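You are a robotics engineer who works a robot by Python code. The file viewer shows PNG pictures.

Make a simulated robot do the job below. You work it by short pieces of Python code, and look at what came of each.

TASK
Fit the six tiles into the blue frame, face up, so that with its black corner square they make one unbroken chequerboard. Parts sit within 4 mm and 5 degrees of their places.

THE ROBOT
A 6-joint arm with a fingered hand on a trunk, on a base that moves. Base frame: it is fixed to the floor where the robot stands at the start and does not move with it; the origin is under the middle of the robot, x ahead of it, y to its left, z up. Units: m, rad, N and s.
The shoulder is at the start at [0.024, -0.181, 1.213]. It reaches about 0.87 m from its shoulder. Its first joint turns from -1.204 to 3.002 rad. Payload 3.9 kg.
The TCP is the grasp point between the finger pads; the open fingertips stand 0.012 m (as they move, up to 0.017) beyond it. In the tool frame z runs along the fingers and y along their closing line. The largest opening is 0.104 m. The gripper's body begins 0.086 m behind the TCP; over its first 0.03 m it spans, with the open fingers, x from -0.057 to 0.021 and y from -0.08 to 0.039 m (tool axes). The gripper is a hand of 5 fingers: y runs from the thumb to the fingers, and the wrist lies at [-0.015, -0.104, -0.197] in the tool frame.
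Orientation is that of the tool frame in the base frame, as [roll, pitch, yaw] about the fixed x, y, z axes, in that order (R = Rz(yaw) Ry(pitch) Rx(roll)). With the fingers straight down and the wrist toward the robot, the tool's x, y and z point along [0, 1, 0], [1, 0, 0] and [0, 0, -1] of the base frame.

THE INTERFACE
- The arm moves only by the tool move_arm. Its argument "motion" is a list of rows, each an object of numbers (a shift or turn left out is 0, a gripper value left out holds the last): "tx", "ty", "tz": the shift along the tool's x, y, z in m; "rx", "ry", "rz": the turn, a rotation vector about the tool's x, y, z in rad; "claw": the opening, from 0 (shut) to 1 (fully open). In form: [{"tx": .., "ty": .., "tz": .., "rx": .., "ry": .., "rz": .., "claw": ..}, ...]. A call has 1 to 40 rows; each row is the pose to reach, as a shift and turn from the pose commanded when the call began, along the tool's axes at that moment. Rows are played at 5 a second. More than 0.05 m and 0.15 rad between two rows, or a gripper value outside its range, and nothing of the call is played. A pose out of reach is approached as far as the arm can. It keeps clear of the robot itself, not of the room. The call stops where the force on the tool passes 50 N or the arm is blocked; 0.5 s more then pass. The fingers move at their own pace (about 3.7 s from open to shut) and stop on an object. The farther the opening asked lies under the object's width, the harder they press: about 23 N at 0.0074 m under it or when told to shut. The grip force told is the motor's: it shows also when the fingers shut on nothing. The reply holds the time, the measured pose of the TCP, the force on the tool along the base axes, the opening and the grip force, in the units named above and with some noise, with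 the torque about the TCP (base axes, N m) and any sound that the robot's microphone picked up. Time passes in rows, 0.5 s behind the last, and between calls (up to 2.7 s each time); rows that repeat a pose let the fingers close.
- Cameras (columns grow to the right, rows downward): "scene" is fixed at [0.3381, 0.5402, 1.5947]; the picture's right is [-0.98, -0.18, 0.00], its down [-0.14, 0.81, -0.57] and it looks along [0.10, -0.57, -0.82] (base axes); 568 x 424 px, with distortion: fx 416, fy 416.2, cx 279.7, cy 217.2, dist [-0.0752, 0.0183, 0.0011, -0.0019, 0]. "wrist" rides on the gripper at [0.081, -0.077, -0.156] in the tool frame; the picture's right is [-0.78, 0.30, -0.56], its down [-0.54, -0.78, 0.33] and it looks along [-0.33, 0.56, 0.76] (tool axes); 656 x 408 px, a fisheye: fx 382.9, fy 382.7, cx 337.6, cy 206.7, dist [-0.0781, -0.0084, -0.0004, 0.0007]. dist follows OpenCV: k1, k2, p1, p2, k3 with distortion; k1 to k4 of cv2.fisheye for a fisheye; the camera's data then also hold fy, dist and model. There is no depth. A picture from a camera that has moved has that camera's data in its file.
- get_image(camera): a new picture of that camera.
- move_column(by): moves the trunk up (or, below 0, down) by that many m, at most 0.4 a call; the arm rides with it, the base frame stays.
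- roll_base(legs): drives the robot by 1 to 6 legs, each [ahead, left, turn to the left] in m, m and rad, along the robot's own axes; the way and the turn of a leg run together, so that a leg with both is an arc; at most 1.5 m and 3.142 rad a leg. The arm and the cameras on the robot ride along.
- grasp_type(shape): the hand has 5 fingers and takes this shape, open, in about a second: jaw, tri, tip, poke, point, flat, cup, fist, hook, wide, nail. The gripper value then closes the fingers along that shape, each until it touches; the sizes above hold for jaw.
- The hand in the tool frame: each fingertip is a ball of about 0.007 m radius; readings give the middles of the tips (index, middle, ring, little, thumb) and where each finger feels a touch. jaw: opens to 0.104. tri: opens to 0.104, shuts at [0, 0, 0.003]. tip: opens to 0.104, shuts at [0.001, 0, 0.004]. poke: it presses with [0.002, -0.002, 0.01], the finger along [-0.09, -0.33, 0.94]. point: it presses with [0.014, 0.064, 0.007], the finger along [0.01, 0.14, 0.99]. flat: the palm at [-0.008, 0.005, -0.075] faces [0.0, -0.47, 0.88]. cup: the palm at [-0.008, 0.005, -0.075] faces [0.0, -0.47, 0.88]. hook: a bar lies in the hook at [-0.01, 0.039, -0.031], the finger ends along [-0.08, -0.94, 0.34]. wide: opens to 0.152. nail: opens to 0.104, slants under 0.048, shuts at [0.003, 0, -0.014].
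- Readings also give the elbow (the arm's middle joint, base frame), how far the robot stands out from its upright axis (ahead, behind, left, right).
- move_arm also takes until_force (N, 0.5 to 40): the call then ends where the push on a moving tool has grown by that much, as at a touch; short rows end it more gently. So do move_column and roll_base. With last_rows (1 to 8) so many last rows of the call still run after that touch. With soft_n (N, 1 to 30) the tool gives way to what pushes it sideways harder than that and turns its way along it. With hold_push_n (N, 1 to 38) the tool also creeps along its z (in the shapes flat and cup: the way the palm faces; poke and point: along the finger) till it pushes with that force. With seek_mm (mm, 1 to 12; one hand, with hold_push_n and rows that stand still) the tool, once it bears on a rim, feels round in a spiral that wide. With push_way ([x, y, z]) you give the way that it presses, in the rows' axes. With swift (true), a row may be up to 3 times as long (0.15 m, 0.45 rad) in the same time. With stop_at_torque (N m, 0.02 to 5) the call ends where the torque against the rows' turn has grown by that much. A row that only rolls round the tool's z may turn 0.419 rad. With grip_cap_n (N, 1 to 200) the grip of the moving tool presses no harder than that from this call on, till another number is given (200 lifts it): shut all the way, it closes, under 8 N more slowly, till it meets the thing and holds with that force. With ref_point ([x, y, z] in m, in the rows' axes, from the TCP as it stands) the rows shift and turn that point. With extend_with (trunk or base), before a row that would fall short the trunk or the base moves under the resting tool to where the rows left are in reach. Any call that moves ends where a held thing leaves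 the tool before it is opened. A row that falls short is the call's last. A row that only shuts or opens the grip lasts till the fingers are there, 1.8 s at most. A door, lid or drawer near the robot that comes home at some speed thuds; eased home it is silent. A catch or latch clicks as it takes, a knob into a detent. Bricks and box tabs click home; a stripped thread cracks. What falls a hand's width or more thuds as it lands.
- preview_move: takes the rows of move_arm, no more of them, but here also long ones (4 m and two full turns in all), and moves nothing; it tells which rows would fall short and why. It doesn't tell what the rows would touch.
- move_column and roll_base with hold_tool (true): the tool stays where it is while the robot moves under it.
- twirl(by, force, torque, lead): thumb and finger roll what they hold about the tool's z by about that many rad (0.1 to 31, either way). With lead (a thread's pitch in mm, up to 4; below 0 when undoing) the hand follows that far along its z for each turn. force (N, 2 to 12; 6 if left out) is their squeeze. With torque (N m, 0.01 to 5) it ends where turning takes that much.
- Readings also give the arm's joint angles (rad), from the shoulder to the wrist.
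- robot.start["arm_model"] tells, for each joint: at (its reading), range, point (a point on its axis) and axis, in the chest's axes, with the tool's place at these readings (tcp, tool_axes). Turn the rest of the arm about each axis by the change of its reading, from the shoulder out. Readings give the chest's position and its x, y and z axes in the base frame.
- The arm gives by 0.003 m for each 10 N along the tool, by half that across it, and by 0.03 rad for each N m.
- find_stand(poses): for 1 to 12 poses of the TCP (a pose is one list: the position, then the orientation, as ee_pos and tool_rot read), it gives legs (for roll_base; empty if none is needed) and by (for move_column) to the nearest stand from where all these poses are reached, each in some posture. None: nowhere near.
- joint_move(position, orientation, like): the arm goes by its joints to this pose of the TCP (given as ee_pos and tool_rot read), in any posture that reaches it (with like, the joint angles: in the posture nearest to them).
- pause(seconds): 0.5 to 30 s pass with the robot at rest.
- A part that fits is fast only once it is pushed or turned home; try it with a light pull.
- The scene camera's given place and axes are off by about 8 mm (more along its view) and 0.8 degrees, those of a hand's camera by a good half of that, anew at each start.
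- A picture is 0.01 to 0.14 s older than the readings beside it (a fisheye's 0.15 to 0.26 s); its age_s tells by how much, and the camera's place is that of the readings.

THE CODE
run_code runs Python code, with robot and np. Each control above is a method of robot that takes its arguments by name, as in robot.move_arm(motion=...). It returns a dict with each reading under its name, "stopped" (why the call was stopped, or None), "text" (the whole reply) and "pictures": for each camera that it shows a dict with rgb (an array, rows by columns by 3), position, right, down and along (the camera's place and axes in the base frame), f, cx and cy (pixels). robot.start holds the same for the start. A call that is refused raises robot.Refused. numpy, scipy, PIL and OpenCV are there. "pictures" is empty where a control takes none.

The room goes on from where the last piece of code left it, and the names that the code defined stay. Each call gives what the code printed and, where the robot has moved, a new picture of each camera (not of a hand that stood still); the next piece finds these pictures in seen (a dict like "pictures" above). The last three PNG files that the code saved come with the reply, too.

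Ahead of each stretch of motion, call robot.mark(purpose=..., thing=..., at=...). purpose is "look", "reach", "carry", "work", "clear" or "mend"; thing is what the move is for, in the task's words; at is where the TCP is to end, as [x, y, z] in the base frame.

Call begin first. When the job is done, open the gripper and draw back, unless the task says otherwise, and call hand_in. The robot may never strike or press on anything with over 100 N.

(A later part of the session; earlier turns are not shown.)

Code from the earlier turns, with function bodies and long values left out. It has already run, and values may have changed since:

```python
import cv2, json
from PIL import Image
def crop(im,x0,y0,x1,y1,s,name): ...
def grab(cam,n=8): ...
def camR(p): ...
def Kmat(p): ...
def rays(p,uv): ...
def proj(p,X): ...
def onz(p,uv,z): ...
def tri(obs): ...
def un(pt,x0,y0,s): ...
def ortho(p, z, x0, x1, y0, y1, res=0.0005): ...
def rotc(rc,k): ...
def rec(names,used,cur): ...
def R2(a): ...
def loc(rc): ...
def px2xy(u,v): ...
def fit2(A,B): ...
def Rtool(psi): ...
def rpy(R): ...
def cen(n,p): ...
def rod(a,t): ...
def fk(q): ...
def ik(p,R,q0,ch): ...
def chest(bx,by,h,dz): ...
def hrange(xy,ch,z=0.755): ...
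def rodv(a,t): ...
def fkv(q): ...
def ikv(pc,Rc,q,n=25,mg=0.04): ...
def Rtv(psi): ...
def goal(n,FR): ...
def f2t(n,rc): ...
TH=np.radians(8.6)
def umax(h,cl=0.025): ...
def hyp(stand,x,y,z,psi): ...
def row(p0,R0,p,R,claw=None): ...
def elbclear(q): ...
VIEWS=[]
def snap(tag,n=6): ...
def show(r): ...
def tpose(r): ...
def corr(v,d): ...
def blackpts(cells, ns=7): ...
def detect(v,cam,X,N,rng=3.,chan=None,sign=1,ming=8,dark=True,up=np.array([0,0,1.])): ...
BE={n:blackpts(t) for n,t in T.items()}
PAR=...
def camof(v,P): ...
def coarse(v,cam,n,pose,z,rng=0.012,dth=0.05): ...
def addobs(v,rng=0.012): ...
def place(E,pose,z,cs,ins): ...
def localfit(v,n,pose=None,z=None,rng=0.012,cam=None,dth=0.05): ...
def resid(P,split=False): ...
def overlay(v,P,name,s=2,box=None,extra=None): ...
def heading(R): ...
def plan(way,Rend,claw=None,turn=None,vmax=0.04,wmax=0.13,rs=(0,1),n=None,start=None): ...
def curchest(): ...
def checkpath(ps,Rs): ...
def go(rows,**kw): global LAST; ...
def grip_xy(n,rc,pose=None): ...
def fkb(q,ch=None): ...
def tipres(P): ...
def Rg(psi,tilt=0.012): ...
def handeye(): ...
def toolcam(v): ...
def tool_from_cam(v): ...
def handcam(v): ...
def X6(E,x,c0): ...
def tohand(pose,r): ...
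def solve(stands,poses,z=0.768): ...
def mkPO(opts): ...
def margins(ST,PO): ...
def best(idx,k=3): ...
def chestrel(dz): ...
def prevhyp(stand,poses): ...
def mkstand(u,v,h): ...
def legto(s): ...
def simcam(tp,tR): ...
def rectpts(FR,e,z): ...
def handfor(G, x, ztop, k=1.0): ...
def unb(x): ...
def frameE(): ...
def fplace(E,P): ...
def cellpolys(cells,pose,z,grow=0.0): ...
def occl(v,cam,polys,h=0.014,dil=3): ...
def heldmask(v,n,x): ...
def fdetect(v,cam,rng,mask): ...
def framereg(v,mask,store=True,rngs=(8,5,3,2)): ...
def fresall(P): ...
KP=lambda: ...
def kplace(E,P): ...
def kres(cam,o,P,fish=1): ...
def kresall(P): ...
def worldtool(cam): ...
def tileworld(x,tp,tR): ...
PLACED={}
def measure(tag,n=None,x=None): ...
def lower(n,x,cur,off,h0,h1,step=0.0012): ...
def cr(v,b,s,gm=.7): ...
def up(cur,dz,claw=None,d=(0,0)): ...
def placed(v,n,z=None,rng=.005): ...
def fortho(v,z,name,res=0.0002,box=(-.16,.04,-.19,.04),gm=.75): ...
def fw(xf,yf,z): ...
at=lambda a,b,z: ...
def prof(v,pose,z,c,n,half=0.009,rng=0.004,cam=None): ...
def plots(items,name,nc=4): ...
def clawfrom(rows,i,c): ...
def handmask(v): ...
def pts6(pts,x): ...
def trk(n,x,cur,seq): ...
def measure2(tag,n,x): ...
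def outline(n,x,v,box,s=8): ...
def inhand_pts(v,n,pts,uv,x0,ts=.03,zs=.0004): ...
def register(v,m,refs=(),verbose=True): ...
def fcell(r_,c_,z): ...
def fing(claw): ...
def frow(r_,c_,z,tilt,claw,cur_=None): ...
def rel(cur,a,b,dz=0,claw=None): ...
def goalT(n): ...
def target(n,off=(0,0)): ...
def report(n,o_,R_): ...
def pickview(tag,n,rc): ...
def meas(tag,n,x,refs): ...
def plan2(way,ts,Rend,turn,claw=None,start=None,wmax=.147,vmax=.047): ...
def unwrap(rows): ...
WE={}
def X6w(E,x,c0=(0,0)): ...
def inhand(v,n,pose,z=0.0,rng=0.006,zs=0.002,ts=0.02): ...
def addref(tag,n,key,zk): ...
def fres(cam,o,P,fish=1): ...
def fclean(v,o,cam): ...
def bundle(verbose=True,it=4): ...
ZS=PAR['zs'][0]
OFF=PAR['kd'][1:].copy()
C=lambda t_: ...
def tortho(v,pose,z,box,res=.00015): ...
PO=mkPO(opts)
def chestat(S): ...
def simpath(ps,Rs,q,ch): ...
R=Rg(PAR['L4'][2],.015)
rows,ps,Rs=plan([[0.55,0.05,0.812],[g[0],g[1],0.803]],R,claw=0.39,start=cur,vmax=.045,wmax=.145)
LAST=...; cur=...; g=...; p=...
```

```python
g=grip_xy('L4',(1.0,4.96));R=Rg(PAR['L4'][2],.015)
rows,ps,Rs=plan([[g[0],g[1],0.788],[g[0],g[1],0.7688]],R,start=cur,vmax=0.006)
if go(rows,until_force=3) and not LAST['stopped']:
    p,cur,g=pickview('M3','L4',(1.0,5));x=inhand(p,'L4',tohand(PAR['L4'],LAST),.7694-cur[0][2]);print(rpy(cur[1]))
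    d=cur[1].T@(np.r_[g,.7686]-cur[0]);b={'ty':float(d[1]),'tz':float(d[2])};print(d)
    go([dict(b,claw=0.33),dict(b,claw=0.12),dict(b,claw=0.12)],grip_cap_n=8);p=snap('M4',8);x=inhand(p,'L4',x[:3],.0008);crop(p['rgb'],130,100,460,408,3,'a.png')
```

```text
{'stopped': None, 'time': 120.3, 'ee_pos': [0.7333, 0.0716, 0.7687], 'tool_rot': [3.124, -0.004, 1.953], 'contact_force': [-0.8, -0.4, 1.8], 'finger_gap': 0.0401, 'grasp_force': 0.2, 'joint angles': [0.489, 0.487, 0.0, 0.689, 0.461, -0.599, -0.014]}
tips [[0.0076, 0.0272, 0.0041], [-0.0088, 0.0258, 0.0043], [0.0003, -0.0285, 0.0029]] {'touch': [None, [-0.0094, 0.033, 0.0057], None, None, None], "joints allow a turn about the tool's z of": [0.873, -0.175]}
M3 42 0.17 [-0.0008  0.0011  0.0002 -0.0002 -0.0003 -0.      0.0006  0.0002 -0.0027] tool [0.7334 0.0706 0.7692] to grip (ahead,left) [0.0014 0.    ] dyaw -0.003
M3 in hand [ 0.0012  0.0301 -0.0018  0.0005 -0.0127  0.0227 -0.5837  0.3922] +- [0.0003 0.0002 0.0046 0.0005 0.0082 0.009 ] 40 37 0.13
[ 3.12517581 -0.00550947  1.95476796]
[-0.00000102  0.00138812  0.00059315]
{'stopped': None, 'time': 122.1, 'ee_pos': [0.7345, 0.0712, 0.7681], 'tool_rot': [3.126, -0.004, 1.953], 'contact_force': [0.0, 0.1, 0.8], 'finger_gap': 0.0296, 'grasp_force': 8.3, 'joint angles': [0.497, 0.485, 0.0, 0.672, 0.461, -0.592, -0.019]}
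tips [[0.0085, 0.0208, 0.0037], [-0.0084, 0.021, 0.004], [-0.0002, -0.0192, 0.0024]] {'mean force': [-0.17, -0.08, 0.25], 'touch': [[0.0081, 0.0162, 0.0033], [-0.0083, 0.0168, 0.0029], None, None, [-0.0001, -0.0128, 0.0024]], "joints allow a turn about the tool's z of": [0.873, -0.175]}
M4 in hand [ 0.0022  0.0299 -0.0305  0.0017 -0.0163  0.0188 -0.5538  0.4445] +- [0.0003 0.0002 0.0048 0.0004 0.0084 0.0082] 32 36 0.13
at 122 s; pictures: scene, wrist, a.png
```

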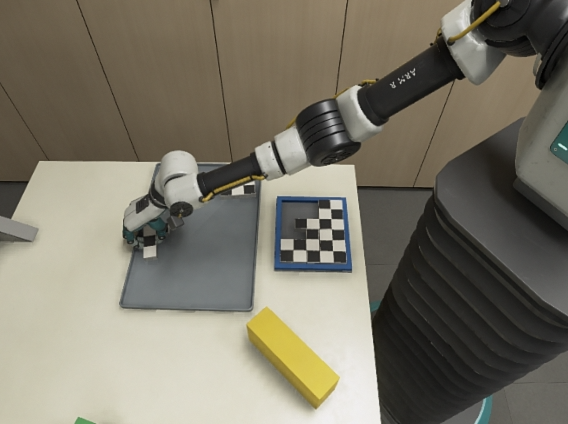

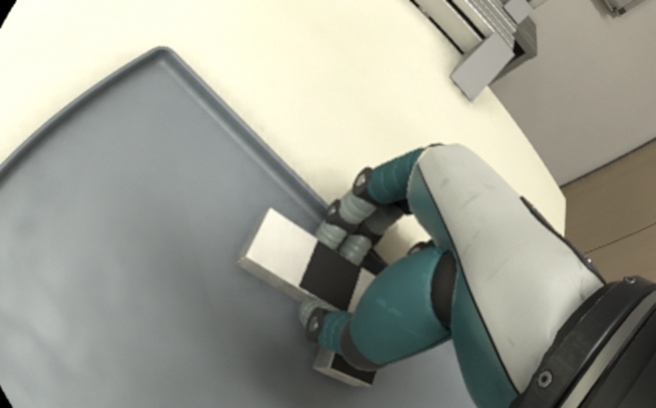

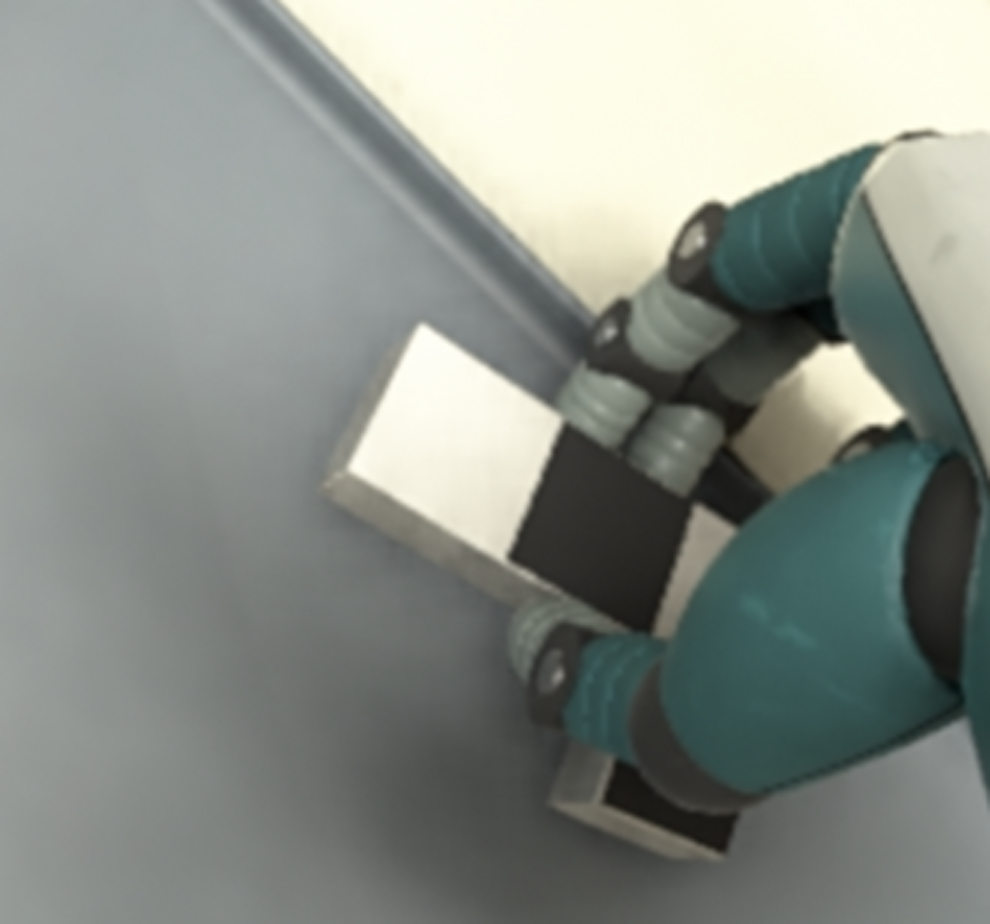

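```python
_fd=fdetect
def fdetect(v,cam,rng,mask): return fclean(v,_fd(v,cam,rng,mask),cam)
def meas(tag,n,x,refs,zin):
    v=snap(tag,8);x=inhand(v,n,x[:3],zin,ts=.04,zs=.0002);cur=register(v,handmask(v)|heldmask(v,n,x),refs,False);print(PAR['v'+tag].round(4),cur[0].round(4),LAST['torque']);report(n,*tileworld(unb(x),*cur));crop(v['rgb'],60,0,460,408,3,'a.png');return v,x,cur
TB=np.array([-.004,.004]);ZIN=.0013
gp,gR=handfor(target('L4',(-.0008,-.0003)),np.r_[x[:3],ZIN,-.005,.015],ZS+0.022);print(gp,rpy(gR))
cur=(cur[0]+cur[1]@d,cur[1])
robot.mark(purpose='carry',thing='small L-shaped tile',at=list(map(float,fcell(1,5,.777))))
rows,ps,Rs=plan([cur[0]+[-.002,0,.02],[0.70,0.06,0.805],[0.48,-0.055,0.805],gp],gR,start=cur,vmax=.04,wmax=.13,rs=(.05,1));checkpath(ps,Rs);print(len(rows))
if go(rows): p,x,cur=meas('M5','L4',x,('P','U','V','F','L5'),ZIN)
```

```text
[ 0.40294938 -0.09351456  0.79245524] [ 3.12659253 -0.00499981  0.17598003]
q min [-0.45  0.37  0.68 -0.26 -1.81 -0.03  0.  ] max [ 0.501  0.515  1.861  0.479 -0.602  2.25   0.   ] end [-0.45  0.37  1.86 -0.18 -1.81  2.25  0.  ]
21
{'stopped': None, 'time': 127.4, 'ee_pos': [0.4044, -0.0942, 0.791], 'tool_rot': [3.124, -0.003, 0.182], 'contact_force': [0.0, -0.1, 0.5], 'finger_gap': 0.0296, 'grasp_force': 8.1, 'joint angles': [-0.447, 0.356, 0.0, 1.862, -0.195, -1.82, 2.238]}
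tips [[0.0085, 0.0208, 0.0037], [-0.0084, 0.021, 0.004], [-0.0002, -0.0192, 0.0024]] {'touch': [[0.0082, 0.0156, 0.003], [-0.0095, 0.0157, 0.0034], None, None, [-0.0006, -0.0129, 0.0016]], "joints allow a turn about the tool's z of": [0.349, -1.92]}
M5 in hand [ 0.0024  0.0293 -0.0369  0.0013  0.011   0.011  -0.4099  0.3947] +- [0.0002 0.0001 0.0043 0.0002 0.0079 0.0108] 33 18 0.18
[0.0023 0.0006 0.0001 0.0001 0.0001 0.0019] [ 0.403  -0.0957  0.7926] [0.01, 0.03, -0.03]
  L4  (0,5): up -1.6 left -2.5 h 22.8 | (1,5): up -1.6 left -2.5 h 22.2 | (2,5): up -1.6 left -2.4 h 21.6 | (2,4): up -1.5 left -2.4 h 21.2 | yaw -0.09
at 127 s; pictures: scene, wrist, a.png
```

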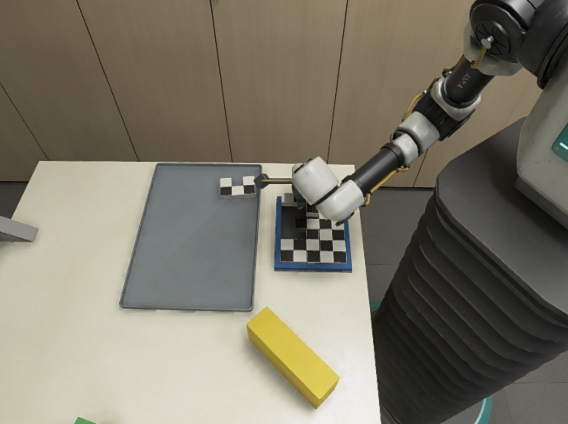

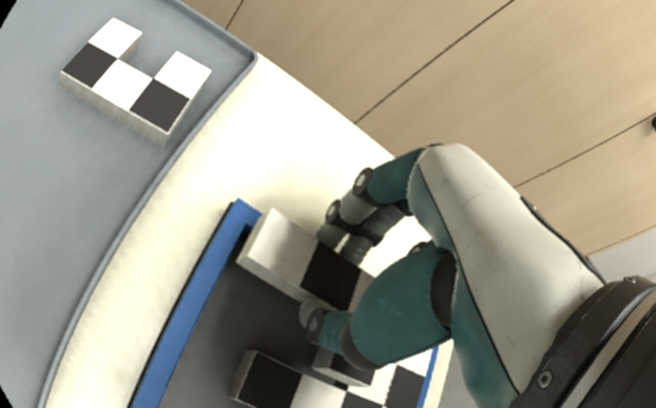

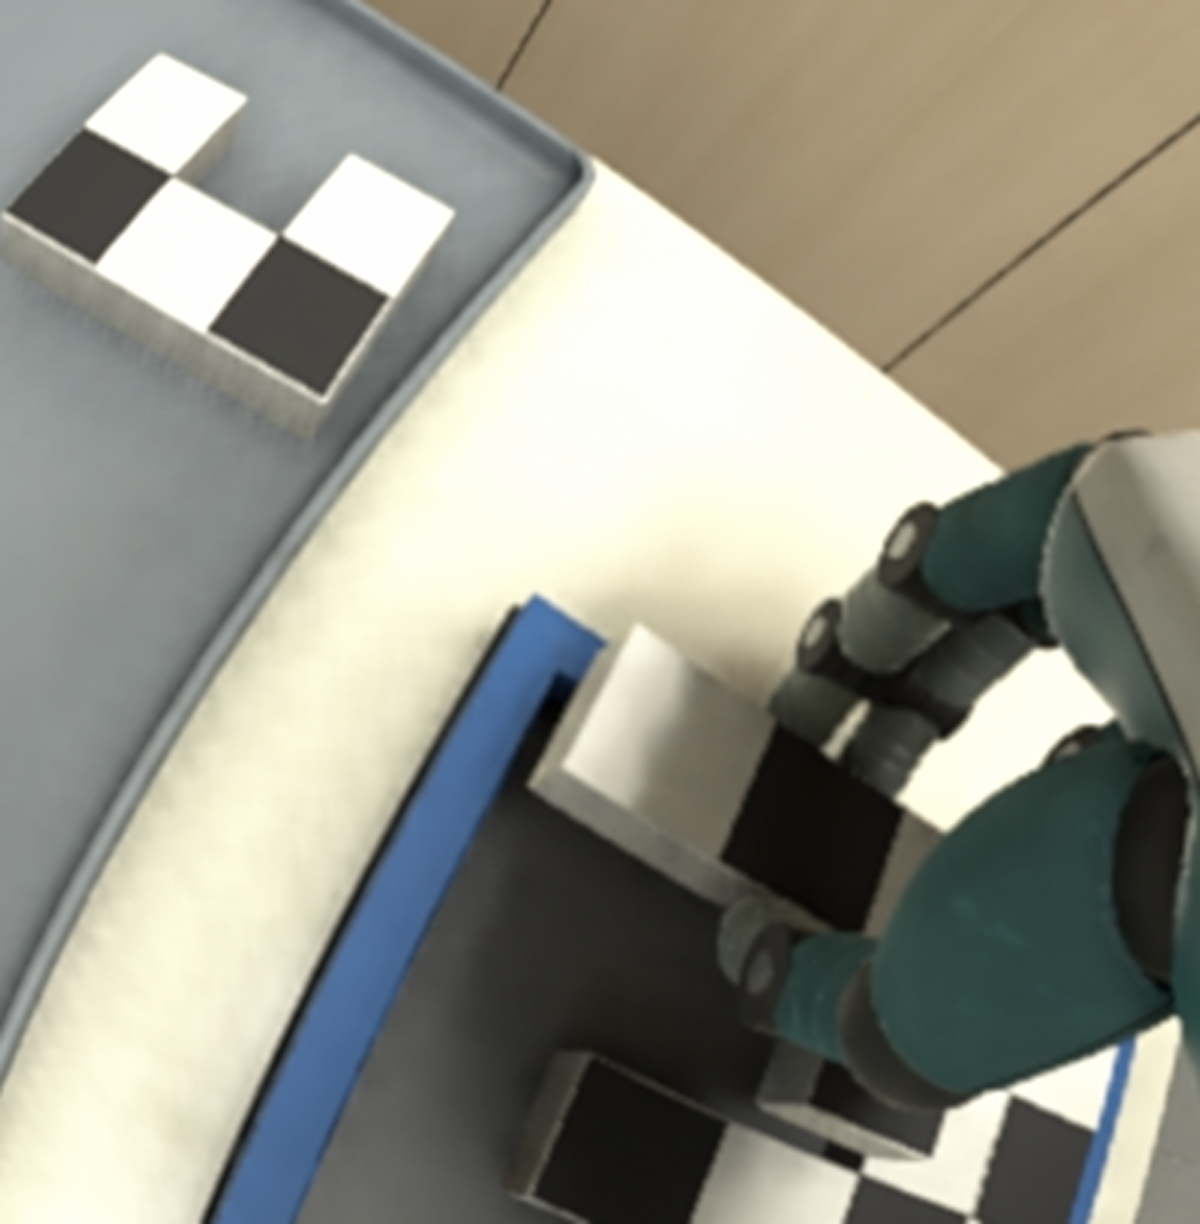

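```python
print(OFF)
p,x,cur=meas('M5b','L4',x,('P','U','V','F','L5'),ZIN)
```

```text
[0.00048829 0.00029297]
M5b in hand [ 0.0024  0.0293 -0.037   0.0013  0.0112  0.0114 -0.4066  0.3939] +- [0.0002 0.0001 0.0043 0.0002 0.0079 0.0109] 33 18 0.18
[0.0023 0.0006 0.0001 0.     0.0001 0.0018] [ 0.403  -0.0957  0.7926] [0.01, 0.03, -0.03]
  L4  (0,5): up -1.6 left -2.5 h 22.8 | (1,5): up -1.6 left -2.5 h 22.2 | (2,5): up -1.6 left -2.4 h 21.5 | (2,4): up -1.5 left -2.4 h 21.2 | yaw -0.09
at 127 s; pictures: a.png
```

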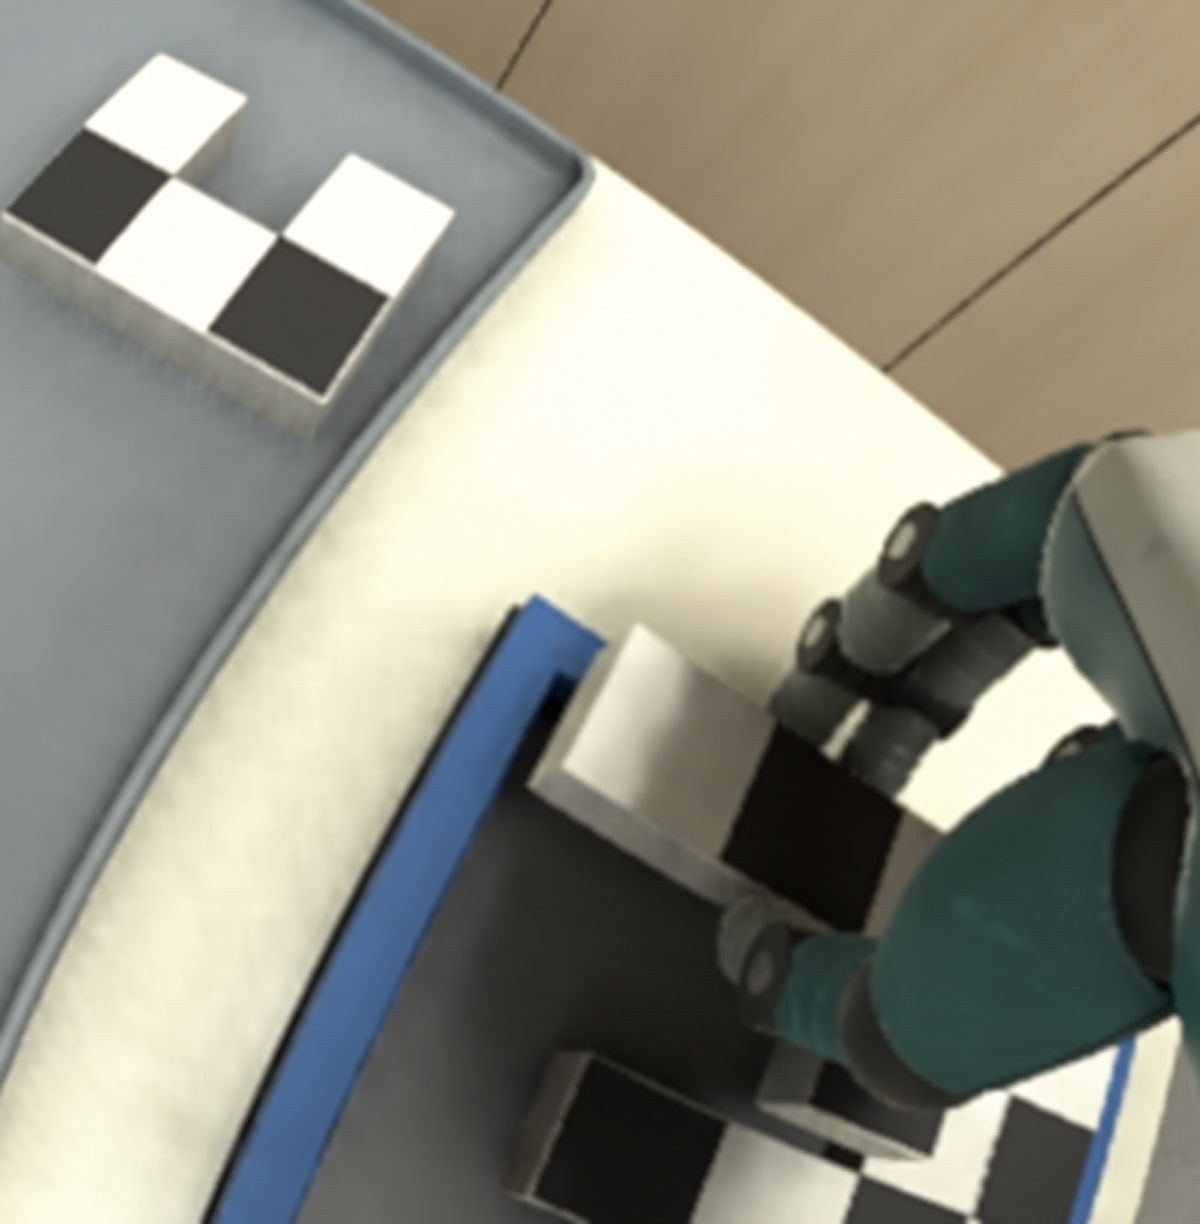

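```python
robot.mark(purpose='carry',thing='small L-shaped tile',at=[float(a) for a in handfor(target('L4',(-.001,.0002)),unb(x),ZS+.006)[0]])
go(trk('L4',unb(x),cur,[(-1,-1.4,19),(-.9,-.8,15.5),(-.9,0.0,12.5)]),until_force=3)
p,x,cur=meas('M6','L4',x,('P','U','V','F','L5'),ZIN)
```

```text
{'stopped': None, 'time': 128.4, 'ee_pos': [0.4041, -0.0912, 0.7842], 'tool_rot': [3.132, 0.012, 0.183], 'contact_force': [0.6, -0.3, 0.4], 'finger_gap': 0.0296, 'grasp_force': 7.7, 'joint angles': [-0.431, 0.346, 0.0, 1.833, -0.188, -1.808, 2.225]}
tips [[0.0085, 0.0208, 0.0037], [-0.0084, 0.021, 0.004], [-0.0002, -0.0192, 0.0024]] {'touch': [[0.0075, 0.0159, 0.0035], [-0.0093, 0.0163, 0.003], None, None, [-0.0011, -0.0128, 0.0017]], "joints allow a turn about the tool's z of": [0.349, -1.92]}
M6 in hand [ 0.0019  0.029  -0.0178  0.0014  0.0014  0.0174 -0.4121  0.4793] +- [0.0002 0.0001 0.0043 0.0002 0.0068 0.0099] 30 26 0.11
[-0.0005 -0.0012 -0.0012  0.0013 -0.0013  0.0008] [ 0.405  -0.0918  0.7839] [0.02, -0.01, 0.01]
  L4  (0,5): up 0.6 left 1.5 h 13.4 | (1,5): up 0.6 left 1.0 h 13.5 | (2,5): up 0.6 left 0.4 h 13.7 | (2,4): up 0.1 left 0.4 h 13.9 | yaw 1.05
at 128 s; pictures: scene, wrist, a.png
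```

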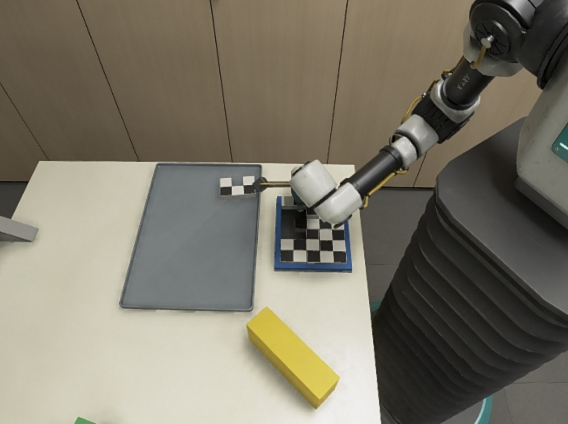

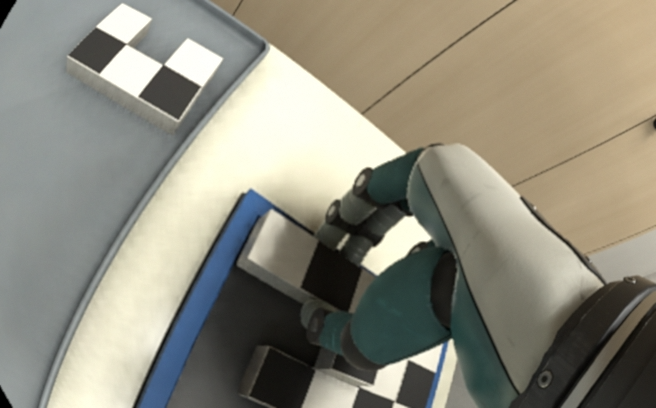

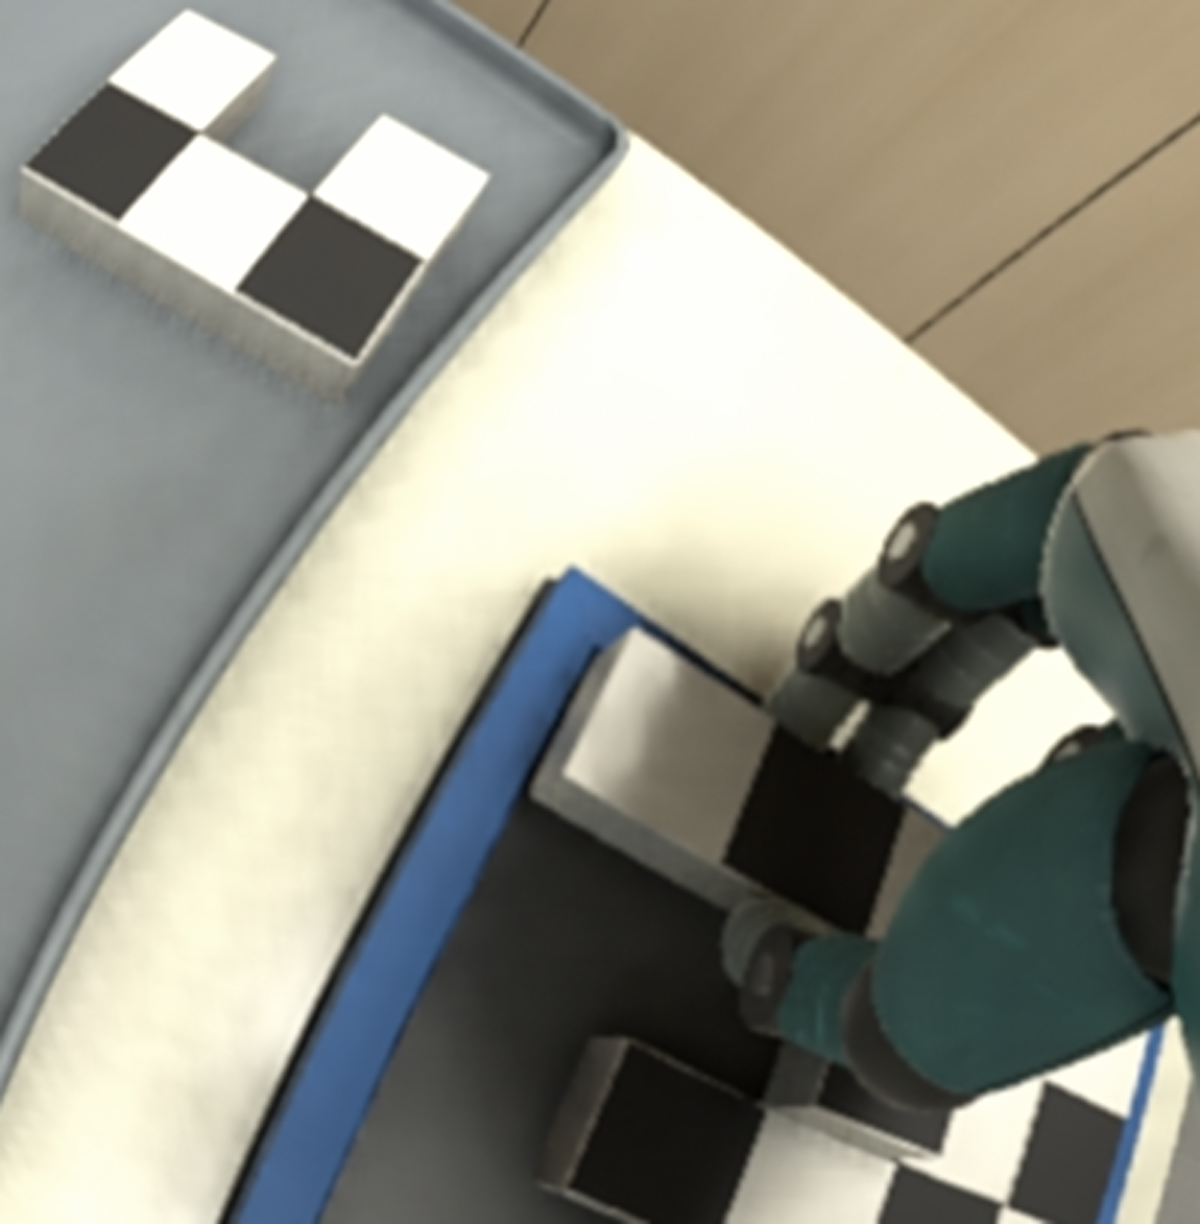

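```python
xx=unb(x);xx[2]-=.006
go(trk('L4',xx,cur,[(-.8,0.1,12.5),(-1,0.0,10.5),(-1,0.0,8)]),until_force=3)
p,x,cur=meas('M7','L4',x,('P','U','V','F','L5'),ZIN)
```

```text
{'stopped': None, 'time': 129.3, 'ee_pos': [0.4019, -0.0943, 0.7765], 'tool_rot': [3.127, 0.002, 0.167], 'contact_force': [-0.9, 1.2, 1.3], 'finger_gap': 0.0296, 'grasp_force': 8.1, 'joint angles': [-0.429, 0.335, 0.0, 1.808, -0.202, -1.791, 2.243]}
tips [[0.0085, 0.0208, 0.0037], [-0.0086, 0.0205, 0.0034], [-0.0004, -0.019, 0.0026]] {'touch': [[0.0094, 0.017, 0.0046], [-0.0093, 0.0163, 0.0043], None, None, [-0.0008, -0.0139, 0.0021]], "joints allow a turn about the tool's z of": [0.349, -1.92]}
M7 in hand [ 0.0018  0.0289 -0.0168  0.0013  0.0086  0.0135 -0.4539  0.4948] +- [0.0002 0.0001 0.0039 0.0002 0.0065 0.0086] 31 30 0.12
[ 0.0021  0.0005 -0.0031 -0.0004 -0.0004 -0.0017] [ 0.403  -0.0929  0.7782] [-0.02, -0.01, 0.01]
  L4  (0,5): up -1.7 left 0.4 h 8.1 | (1,5): up -1.6 left 0.3 h 7.8 | (2,5): up -1.6 left 0.1 h 7.4 | (2,4): up -1.8 left 0.1 h 7.3 | yaw 0.31
at 129 s; pictures: scene, wrist, a.png
```

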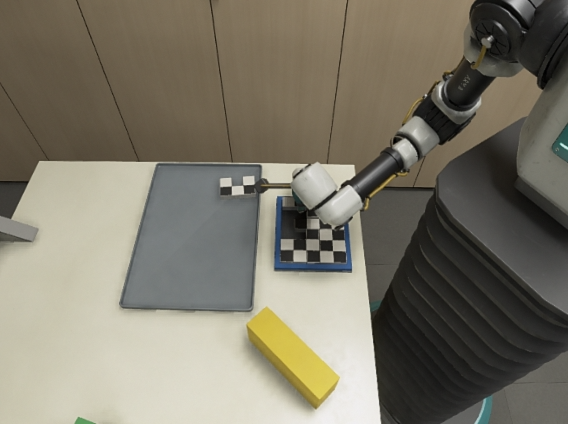

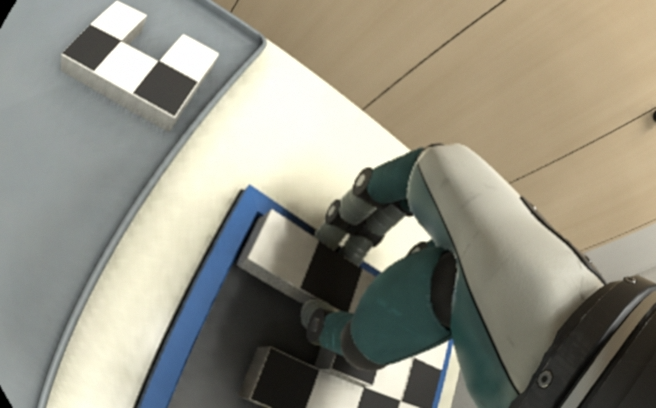

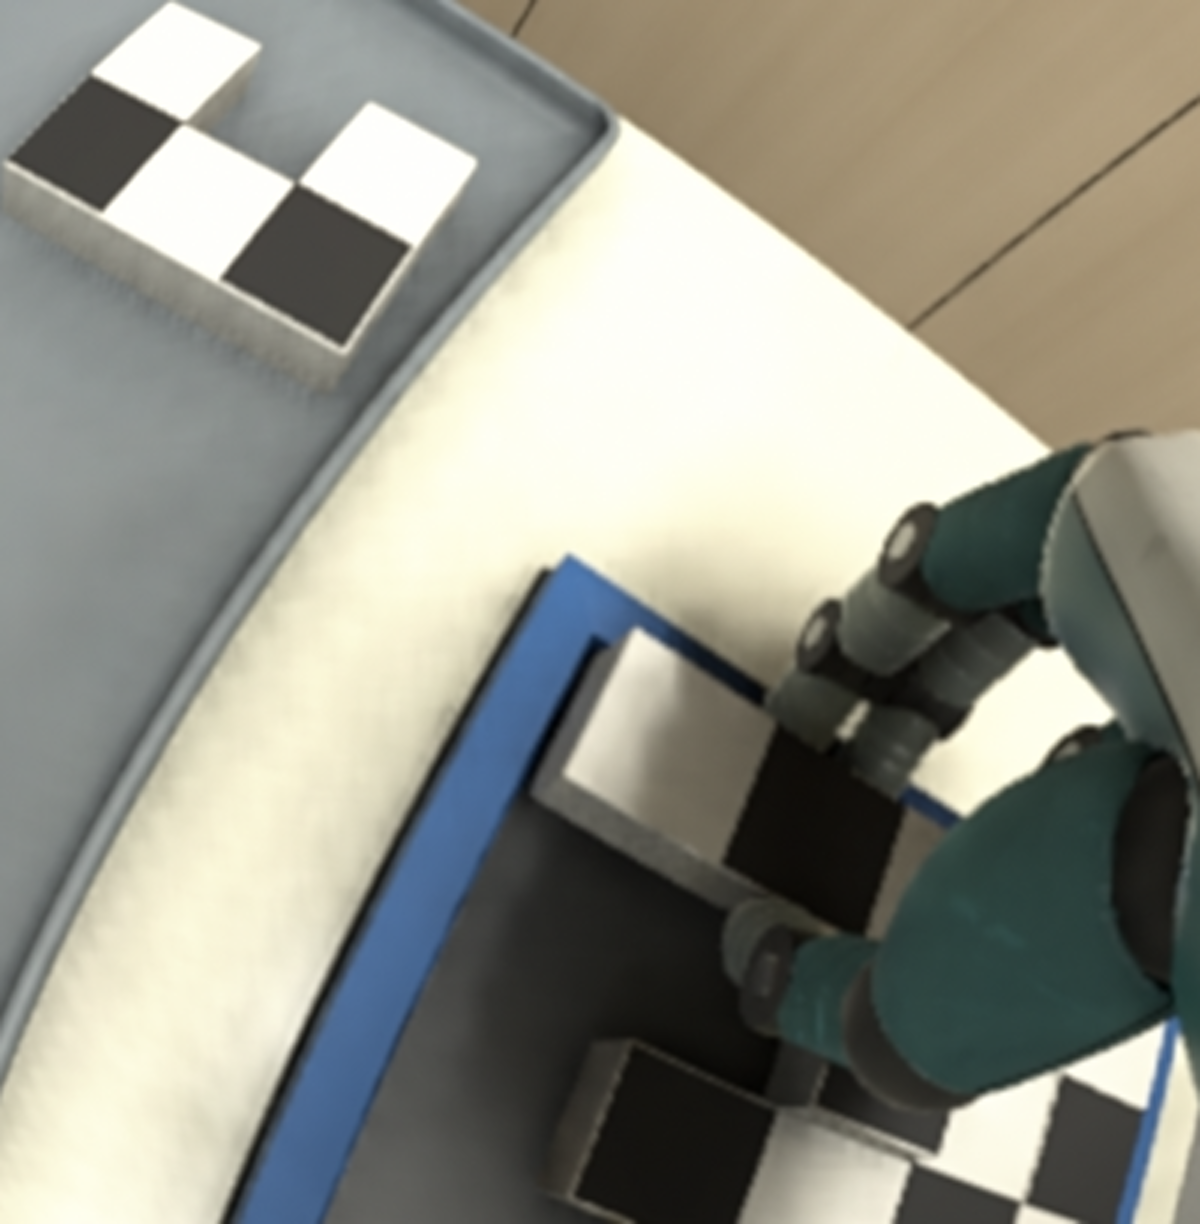

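```python
go([rel(cur,0.3,0,-1.3),rel(cur,0.6,0,-2.5)],until_force=2.5)
p,x,cur=meas('M8','L4',x,('P','U','V','F','L5'),ZIN)
```

```text
{'stopped': "stopped in row 2: the force on the tool changed by as much as was asked; the commanded pose now lies on the row's line, as far along as the tool got", 'time': 130.3, 'ee_pos': [0.4019, -0.0943, 0.7768], 'tool_rot': [3.125, 0.002, 0.167], 'contact_force': [0.2, -0.2, 1.1], 'finger_gap': 0.0289, 'grasp_force': 7.7, 'joint angles': [-0.429, 0.335, 0.0, 1.808, -0.204, -1.791, 2.243]}
tips [[0.0086, 0.0209, 0.0041], [-0.0092, 0.0202, 0.0032], [0.0002, -0.0192, 0.0019]] {'touch': [[0.0099, 0.0175, 0.0069], [-0.0097, 0.0153, 0.0028], None, None, [0.0, -0.014, 0.0024]], "joints allow a turn about the tool's z of": [0.349, -1.92], 'stopped in row 2': "the force on the tool changed by as much as was asked; the commanded pose now lies on the row's line, as far along as the tool got"}
M8 in hand [-0.0036  0.0291  0.0111  0.0013 -0.0191 -0.0499 -0.5462  0.5323] +- [0.0002 0.0001 0.004  0.0002 0.0101 0.0091] 30 21 0.25
[ 0.0014  0.0003 -0.0013 -0.0004  0.0001 -0.0018] [ 0.4031 -0.0939  0.7769] [-0.05, 0.0, 0.01]
  L4  (0,5): up -1.6 left 4.8 h 5.7 | (1,5): up -1.5 left 3.8 h 6.2 | (2,5): up -1.5 left 2.8 h 6.7 | (2,4): up -2.5 left 2.8 h 4.6 | yaw 1.92
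at 130 s; pictures: scene, wrist, a.png
```

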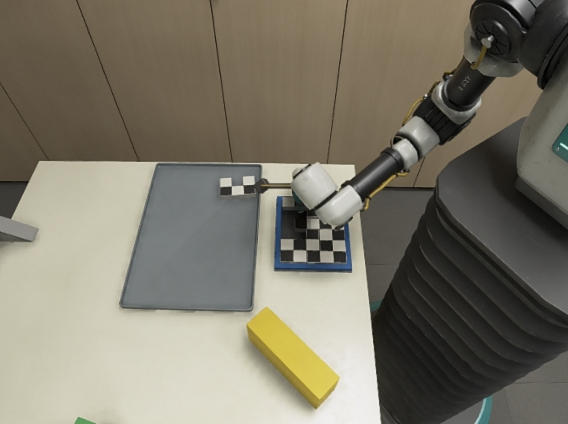

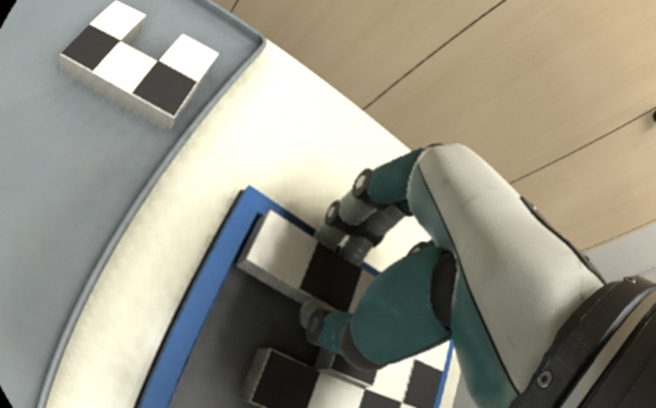

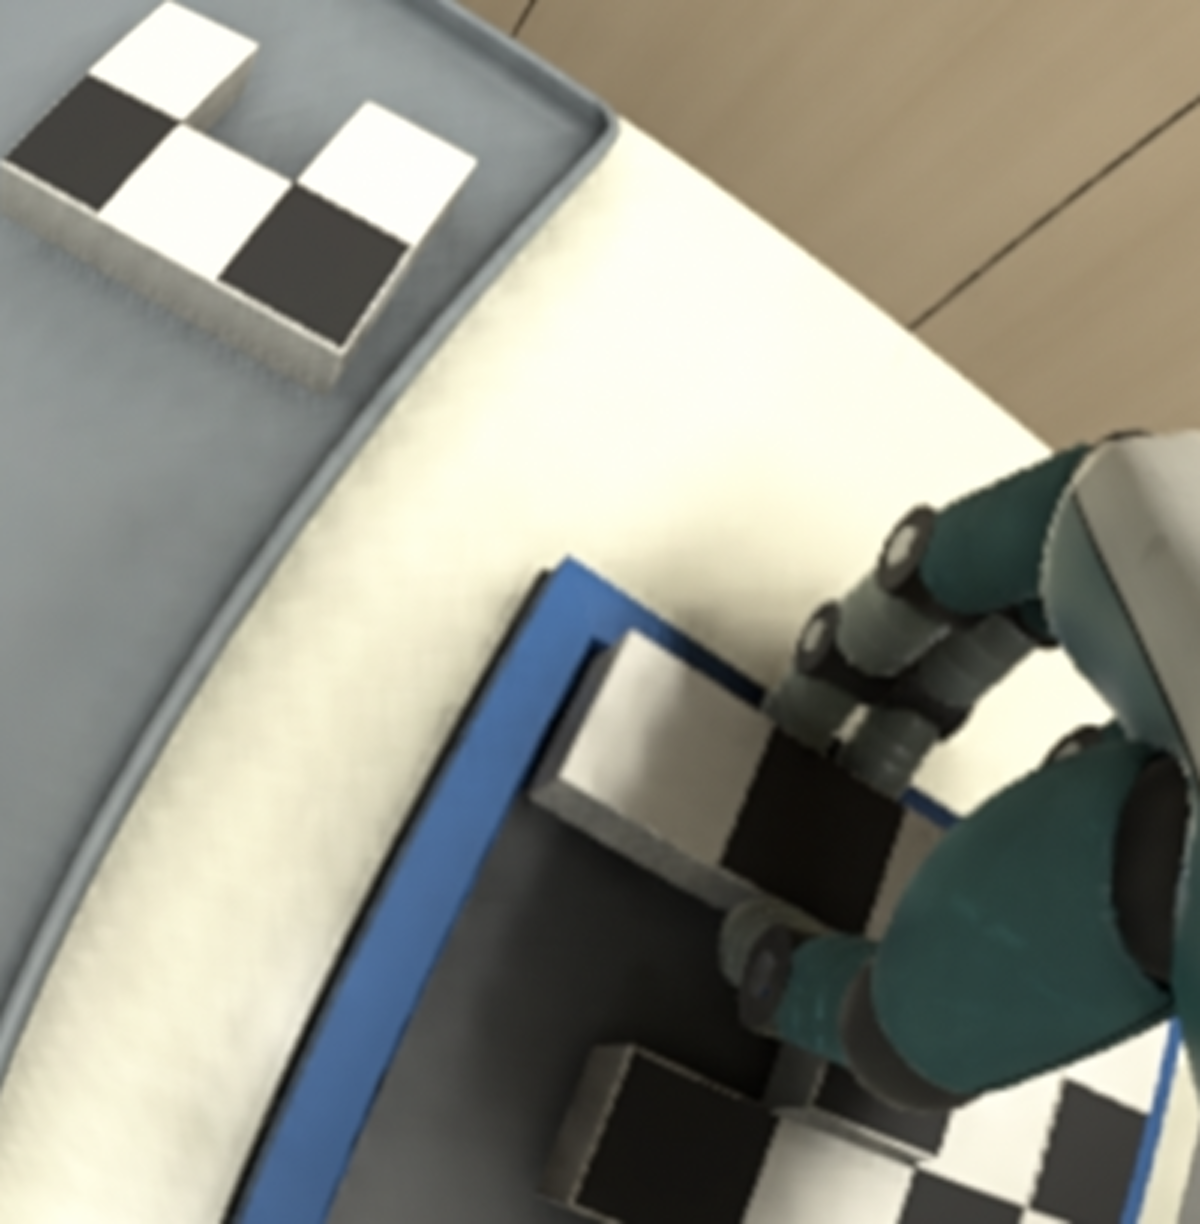

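```python
x=inhand(p,'L4',np.array([0.0014,0.0289,-0.0168]),ZIN,rng=.0015,ts=.04,zs=.0002);report('L4',*tileworld(unb(x),*cur))
a=VIEWS[-2]['rgb'];b=p['rgb']
im=np.concatenate([a[170:330,160:340],b[170:330,160:340]],1)
im=(np.clip(im/255.,0,1)**.6*255).astype(np.uint8)
Image.fromarray(im).resize((360*4,160*4),Image.BICUBIC).save('a.png')
```

```text
M8 in hand [-0.0036  0.0291  0.0111  0.0013 -0.0191 -0.0499 -0.5462  0.5323] +- [0.0002 0.0001 0.004  0.0002 0.0101 0.0091] 30 21 0.25
  L4  (0,5): up -1.6 left 4.8 h 5.7 | (1,5): up -1.5 left 3.8 h 6.2 | (2,5): up -1.5 left 2.8 h 6.7 | (2,4): up -2.5 left 2.8 h 4.6 | yaw 1.92
at 130 s; pictures: a.png
```

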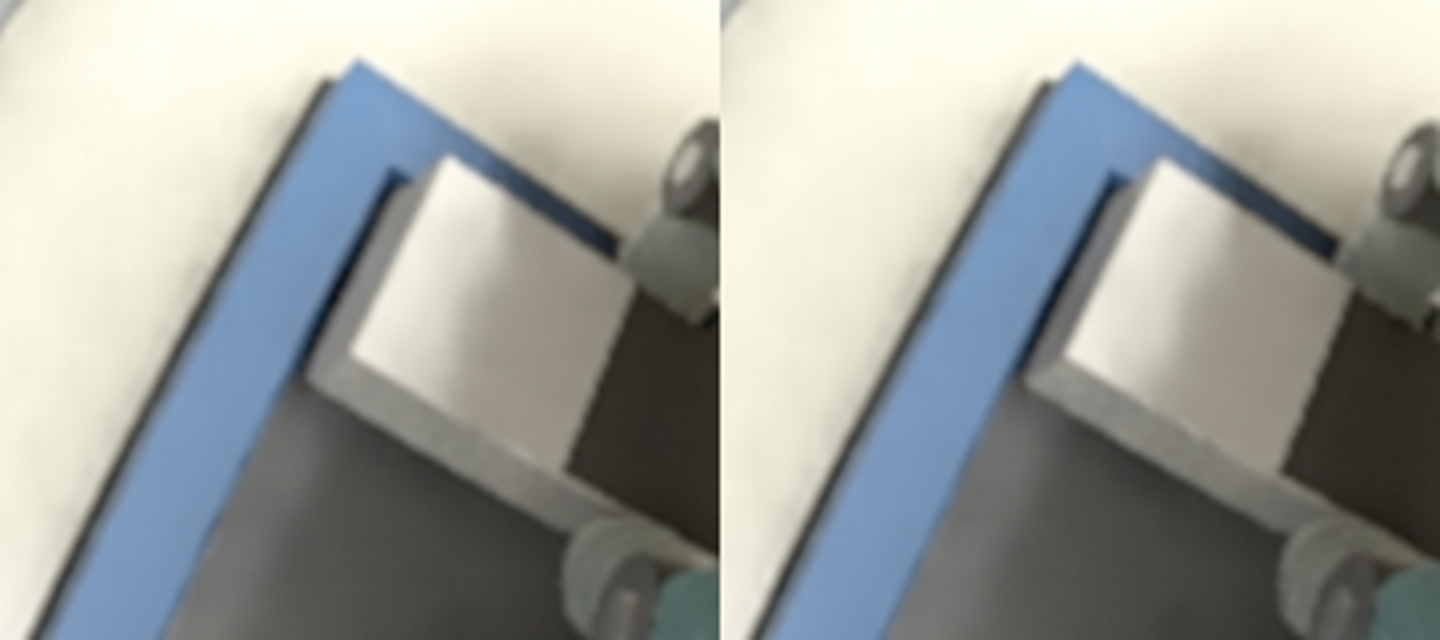

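```python
for v in VIEWS[-4:]:
    c=handcam(v);print(v['tag'],{k:np.round(c[k],4) for k in c if k in('position','right','down','along')} if isinstance(c,dict) else c)
```

```text
M5b {'position': array([-0.0749,  0.0808,  0.1619]), 'right': array([ 0.293 , -0.7803,  0.5525]), 'down': array([-0.7835, -0.5271, -0.3289]), 'along': array([ 0.5479, -0.3366, -0.7658])}
M6 {'position': array([-0.0749,  0.0808,  0.1619]), 'right': array([ 0.293 , -0.7803,  0.5525]), 'down': array([-0.7835, -0.5271, -0.3289]), 'along': array([ 0.5479, -0.3366, -0.7658])}
M7 {'position': array([-0.0749,  0.0808,  0.1619]), 'right': array([ 0.293 , -0.7803,  0.5525]), 'down': array([-0.7835, -0.5271, -0.3289]), 'along': array([ 0.5479, -0.3366, -0.7658])}
M8 {'position': array([-0.0749,  0.0808,  0.1619]), 'right': array([ 0.293 , -0.7803,  0.5525]), 'down': array([-0.7835, -0.5271, -0.3289]), 'along': array([ 0.5479, -0.3366, -0.7658])}
at 130 s; pictures: none, as the robot has not moved
```

```python
def ovh(v,n,xs,name='a.png',box=(160,170,420,408),s=5):
    im=(np.clip(v['rgb'][box[1]:box[3],box[0]:box[2]]/255.,0,1)**.6*255).astype(np.uint8)
    im=np.array(Image.fromarray(im).resize((im.shape[1]*s,im.shape[0]*s),Image.BICUBIC))
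    for x_,col in zip(xs,[(255,0,0),(0,255,0),(255,255,0)]):
        for X in (X6(BE[n],x_,[0,0])[0],X6w(WE[n],x_)[0]):
            for u in proj(handcam(v),X): cv2.circle(im,(int((u[0]-box[0]+.5)*s),int((u[1]-box[1]+.5)*s)),2,col,-1)
    Image.fromarray(im).save(name)
x7=np.array([0.0018,0.0289,-0.0168,0.0013,0.0086,0.0135])
ovh(p,'L4',[x,x7])
```

```text
at 130 s; pictures: a.png
```

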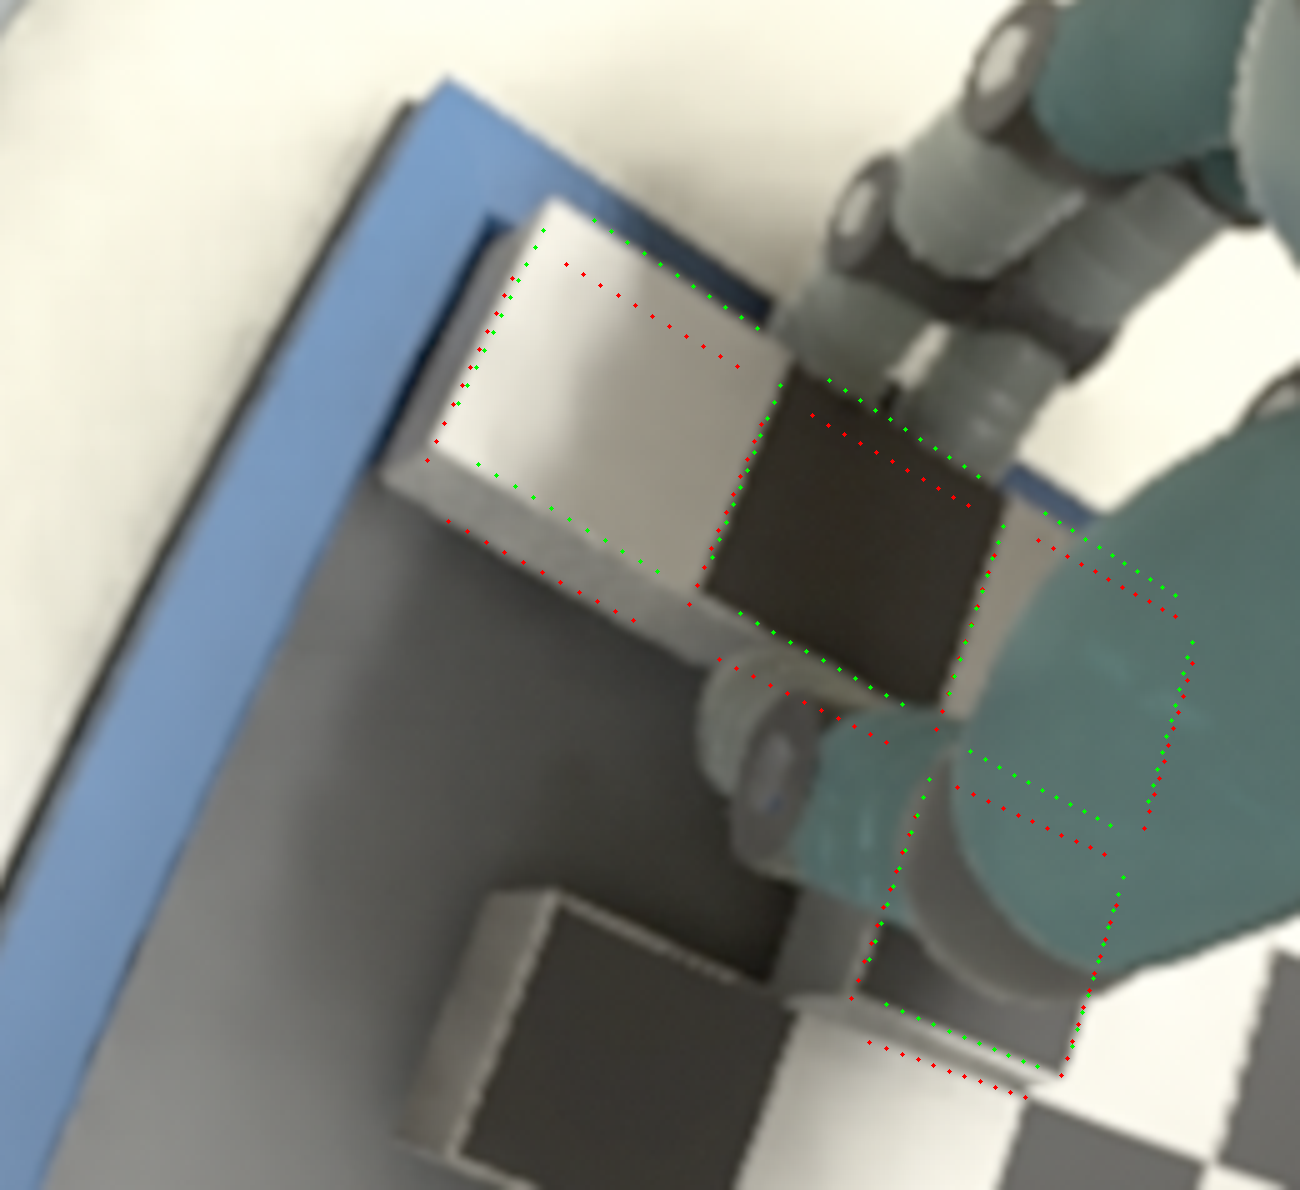

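```python
x=x7
robot.mark(purpose='clear',thing='small L-shaped tile',at=[float(a) for a in cur[0]+[0,0,.02]])
go([rel(cur,0,0,0.2,.34),rel(cur,0,0,0.8,.40),rel(cur,0,0,1.5,.40)])
PLACED['L4']=target('L4',(-.0015,0))
p=snap('M9',8);cur=register(p,handmask(p),('P','U','V','F','L5'),False);print(cur[0]);o=placed(p,'L4',rng=.002);crop(p['rgb'],60,0,460,408,3,'a.png')
```

```text
{'stopped': None, 'time': 131.9, 'ee_pos': [0.4024, -0.093, 0.7782], 'tool_rot': [3.127, 0.002, 0.167], 'contact_force': [0.0, -0.1, 0.3], 'finger_gap': 0.0411, 'grasp_force': 0.1, 'joint angles': [-0.431, 0.339, 0.0, 1.813, -0.199, -1.794, 2.243]}
tips [[0.0091, 0.0282, 0.0036], [-0.0088, 0.0271, 0.0038], [0.0005, -0.0289, 0.0025]] {"joints allow a turn about the tool's z of": [0.349, -1.92]}
[ 0.40343549 -0.09403934  0.77801722]
L4 edges 45 rms 0.3 free z,tilt [ 0.7725 -0.0107 -0.0208]
  L4  (0,5): up 0.4 left 1.0 | (1,5): up 0.4 left 0.7 | (2,5): up 0.4 left 0.4 | (2,4): up 0.1 left 0.4 | yaw 0.56
at 132 s; pictures: scene, wrist, a.png
```

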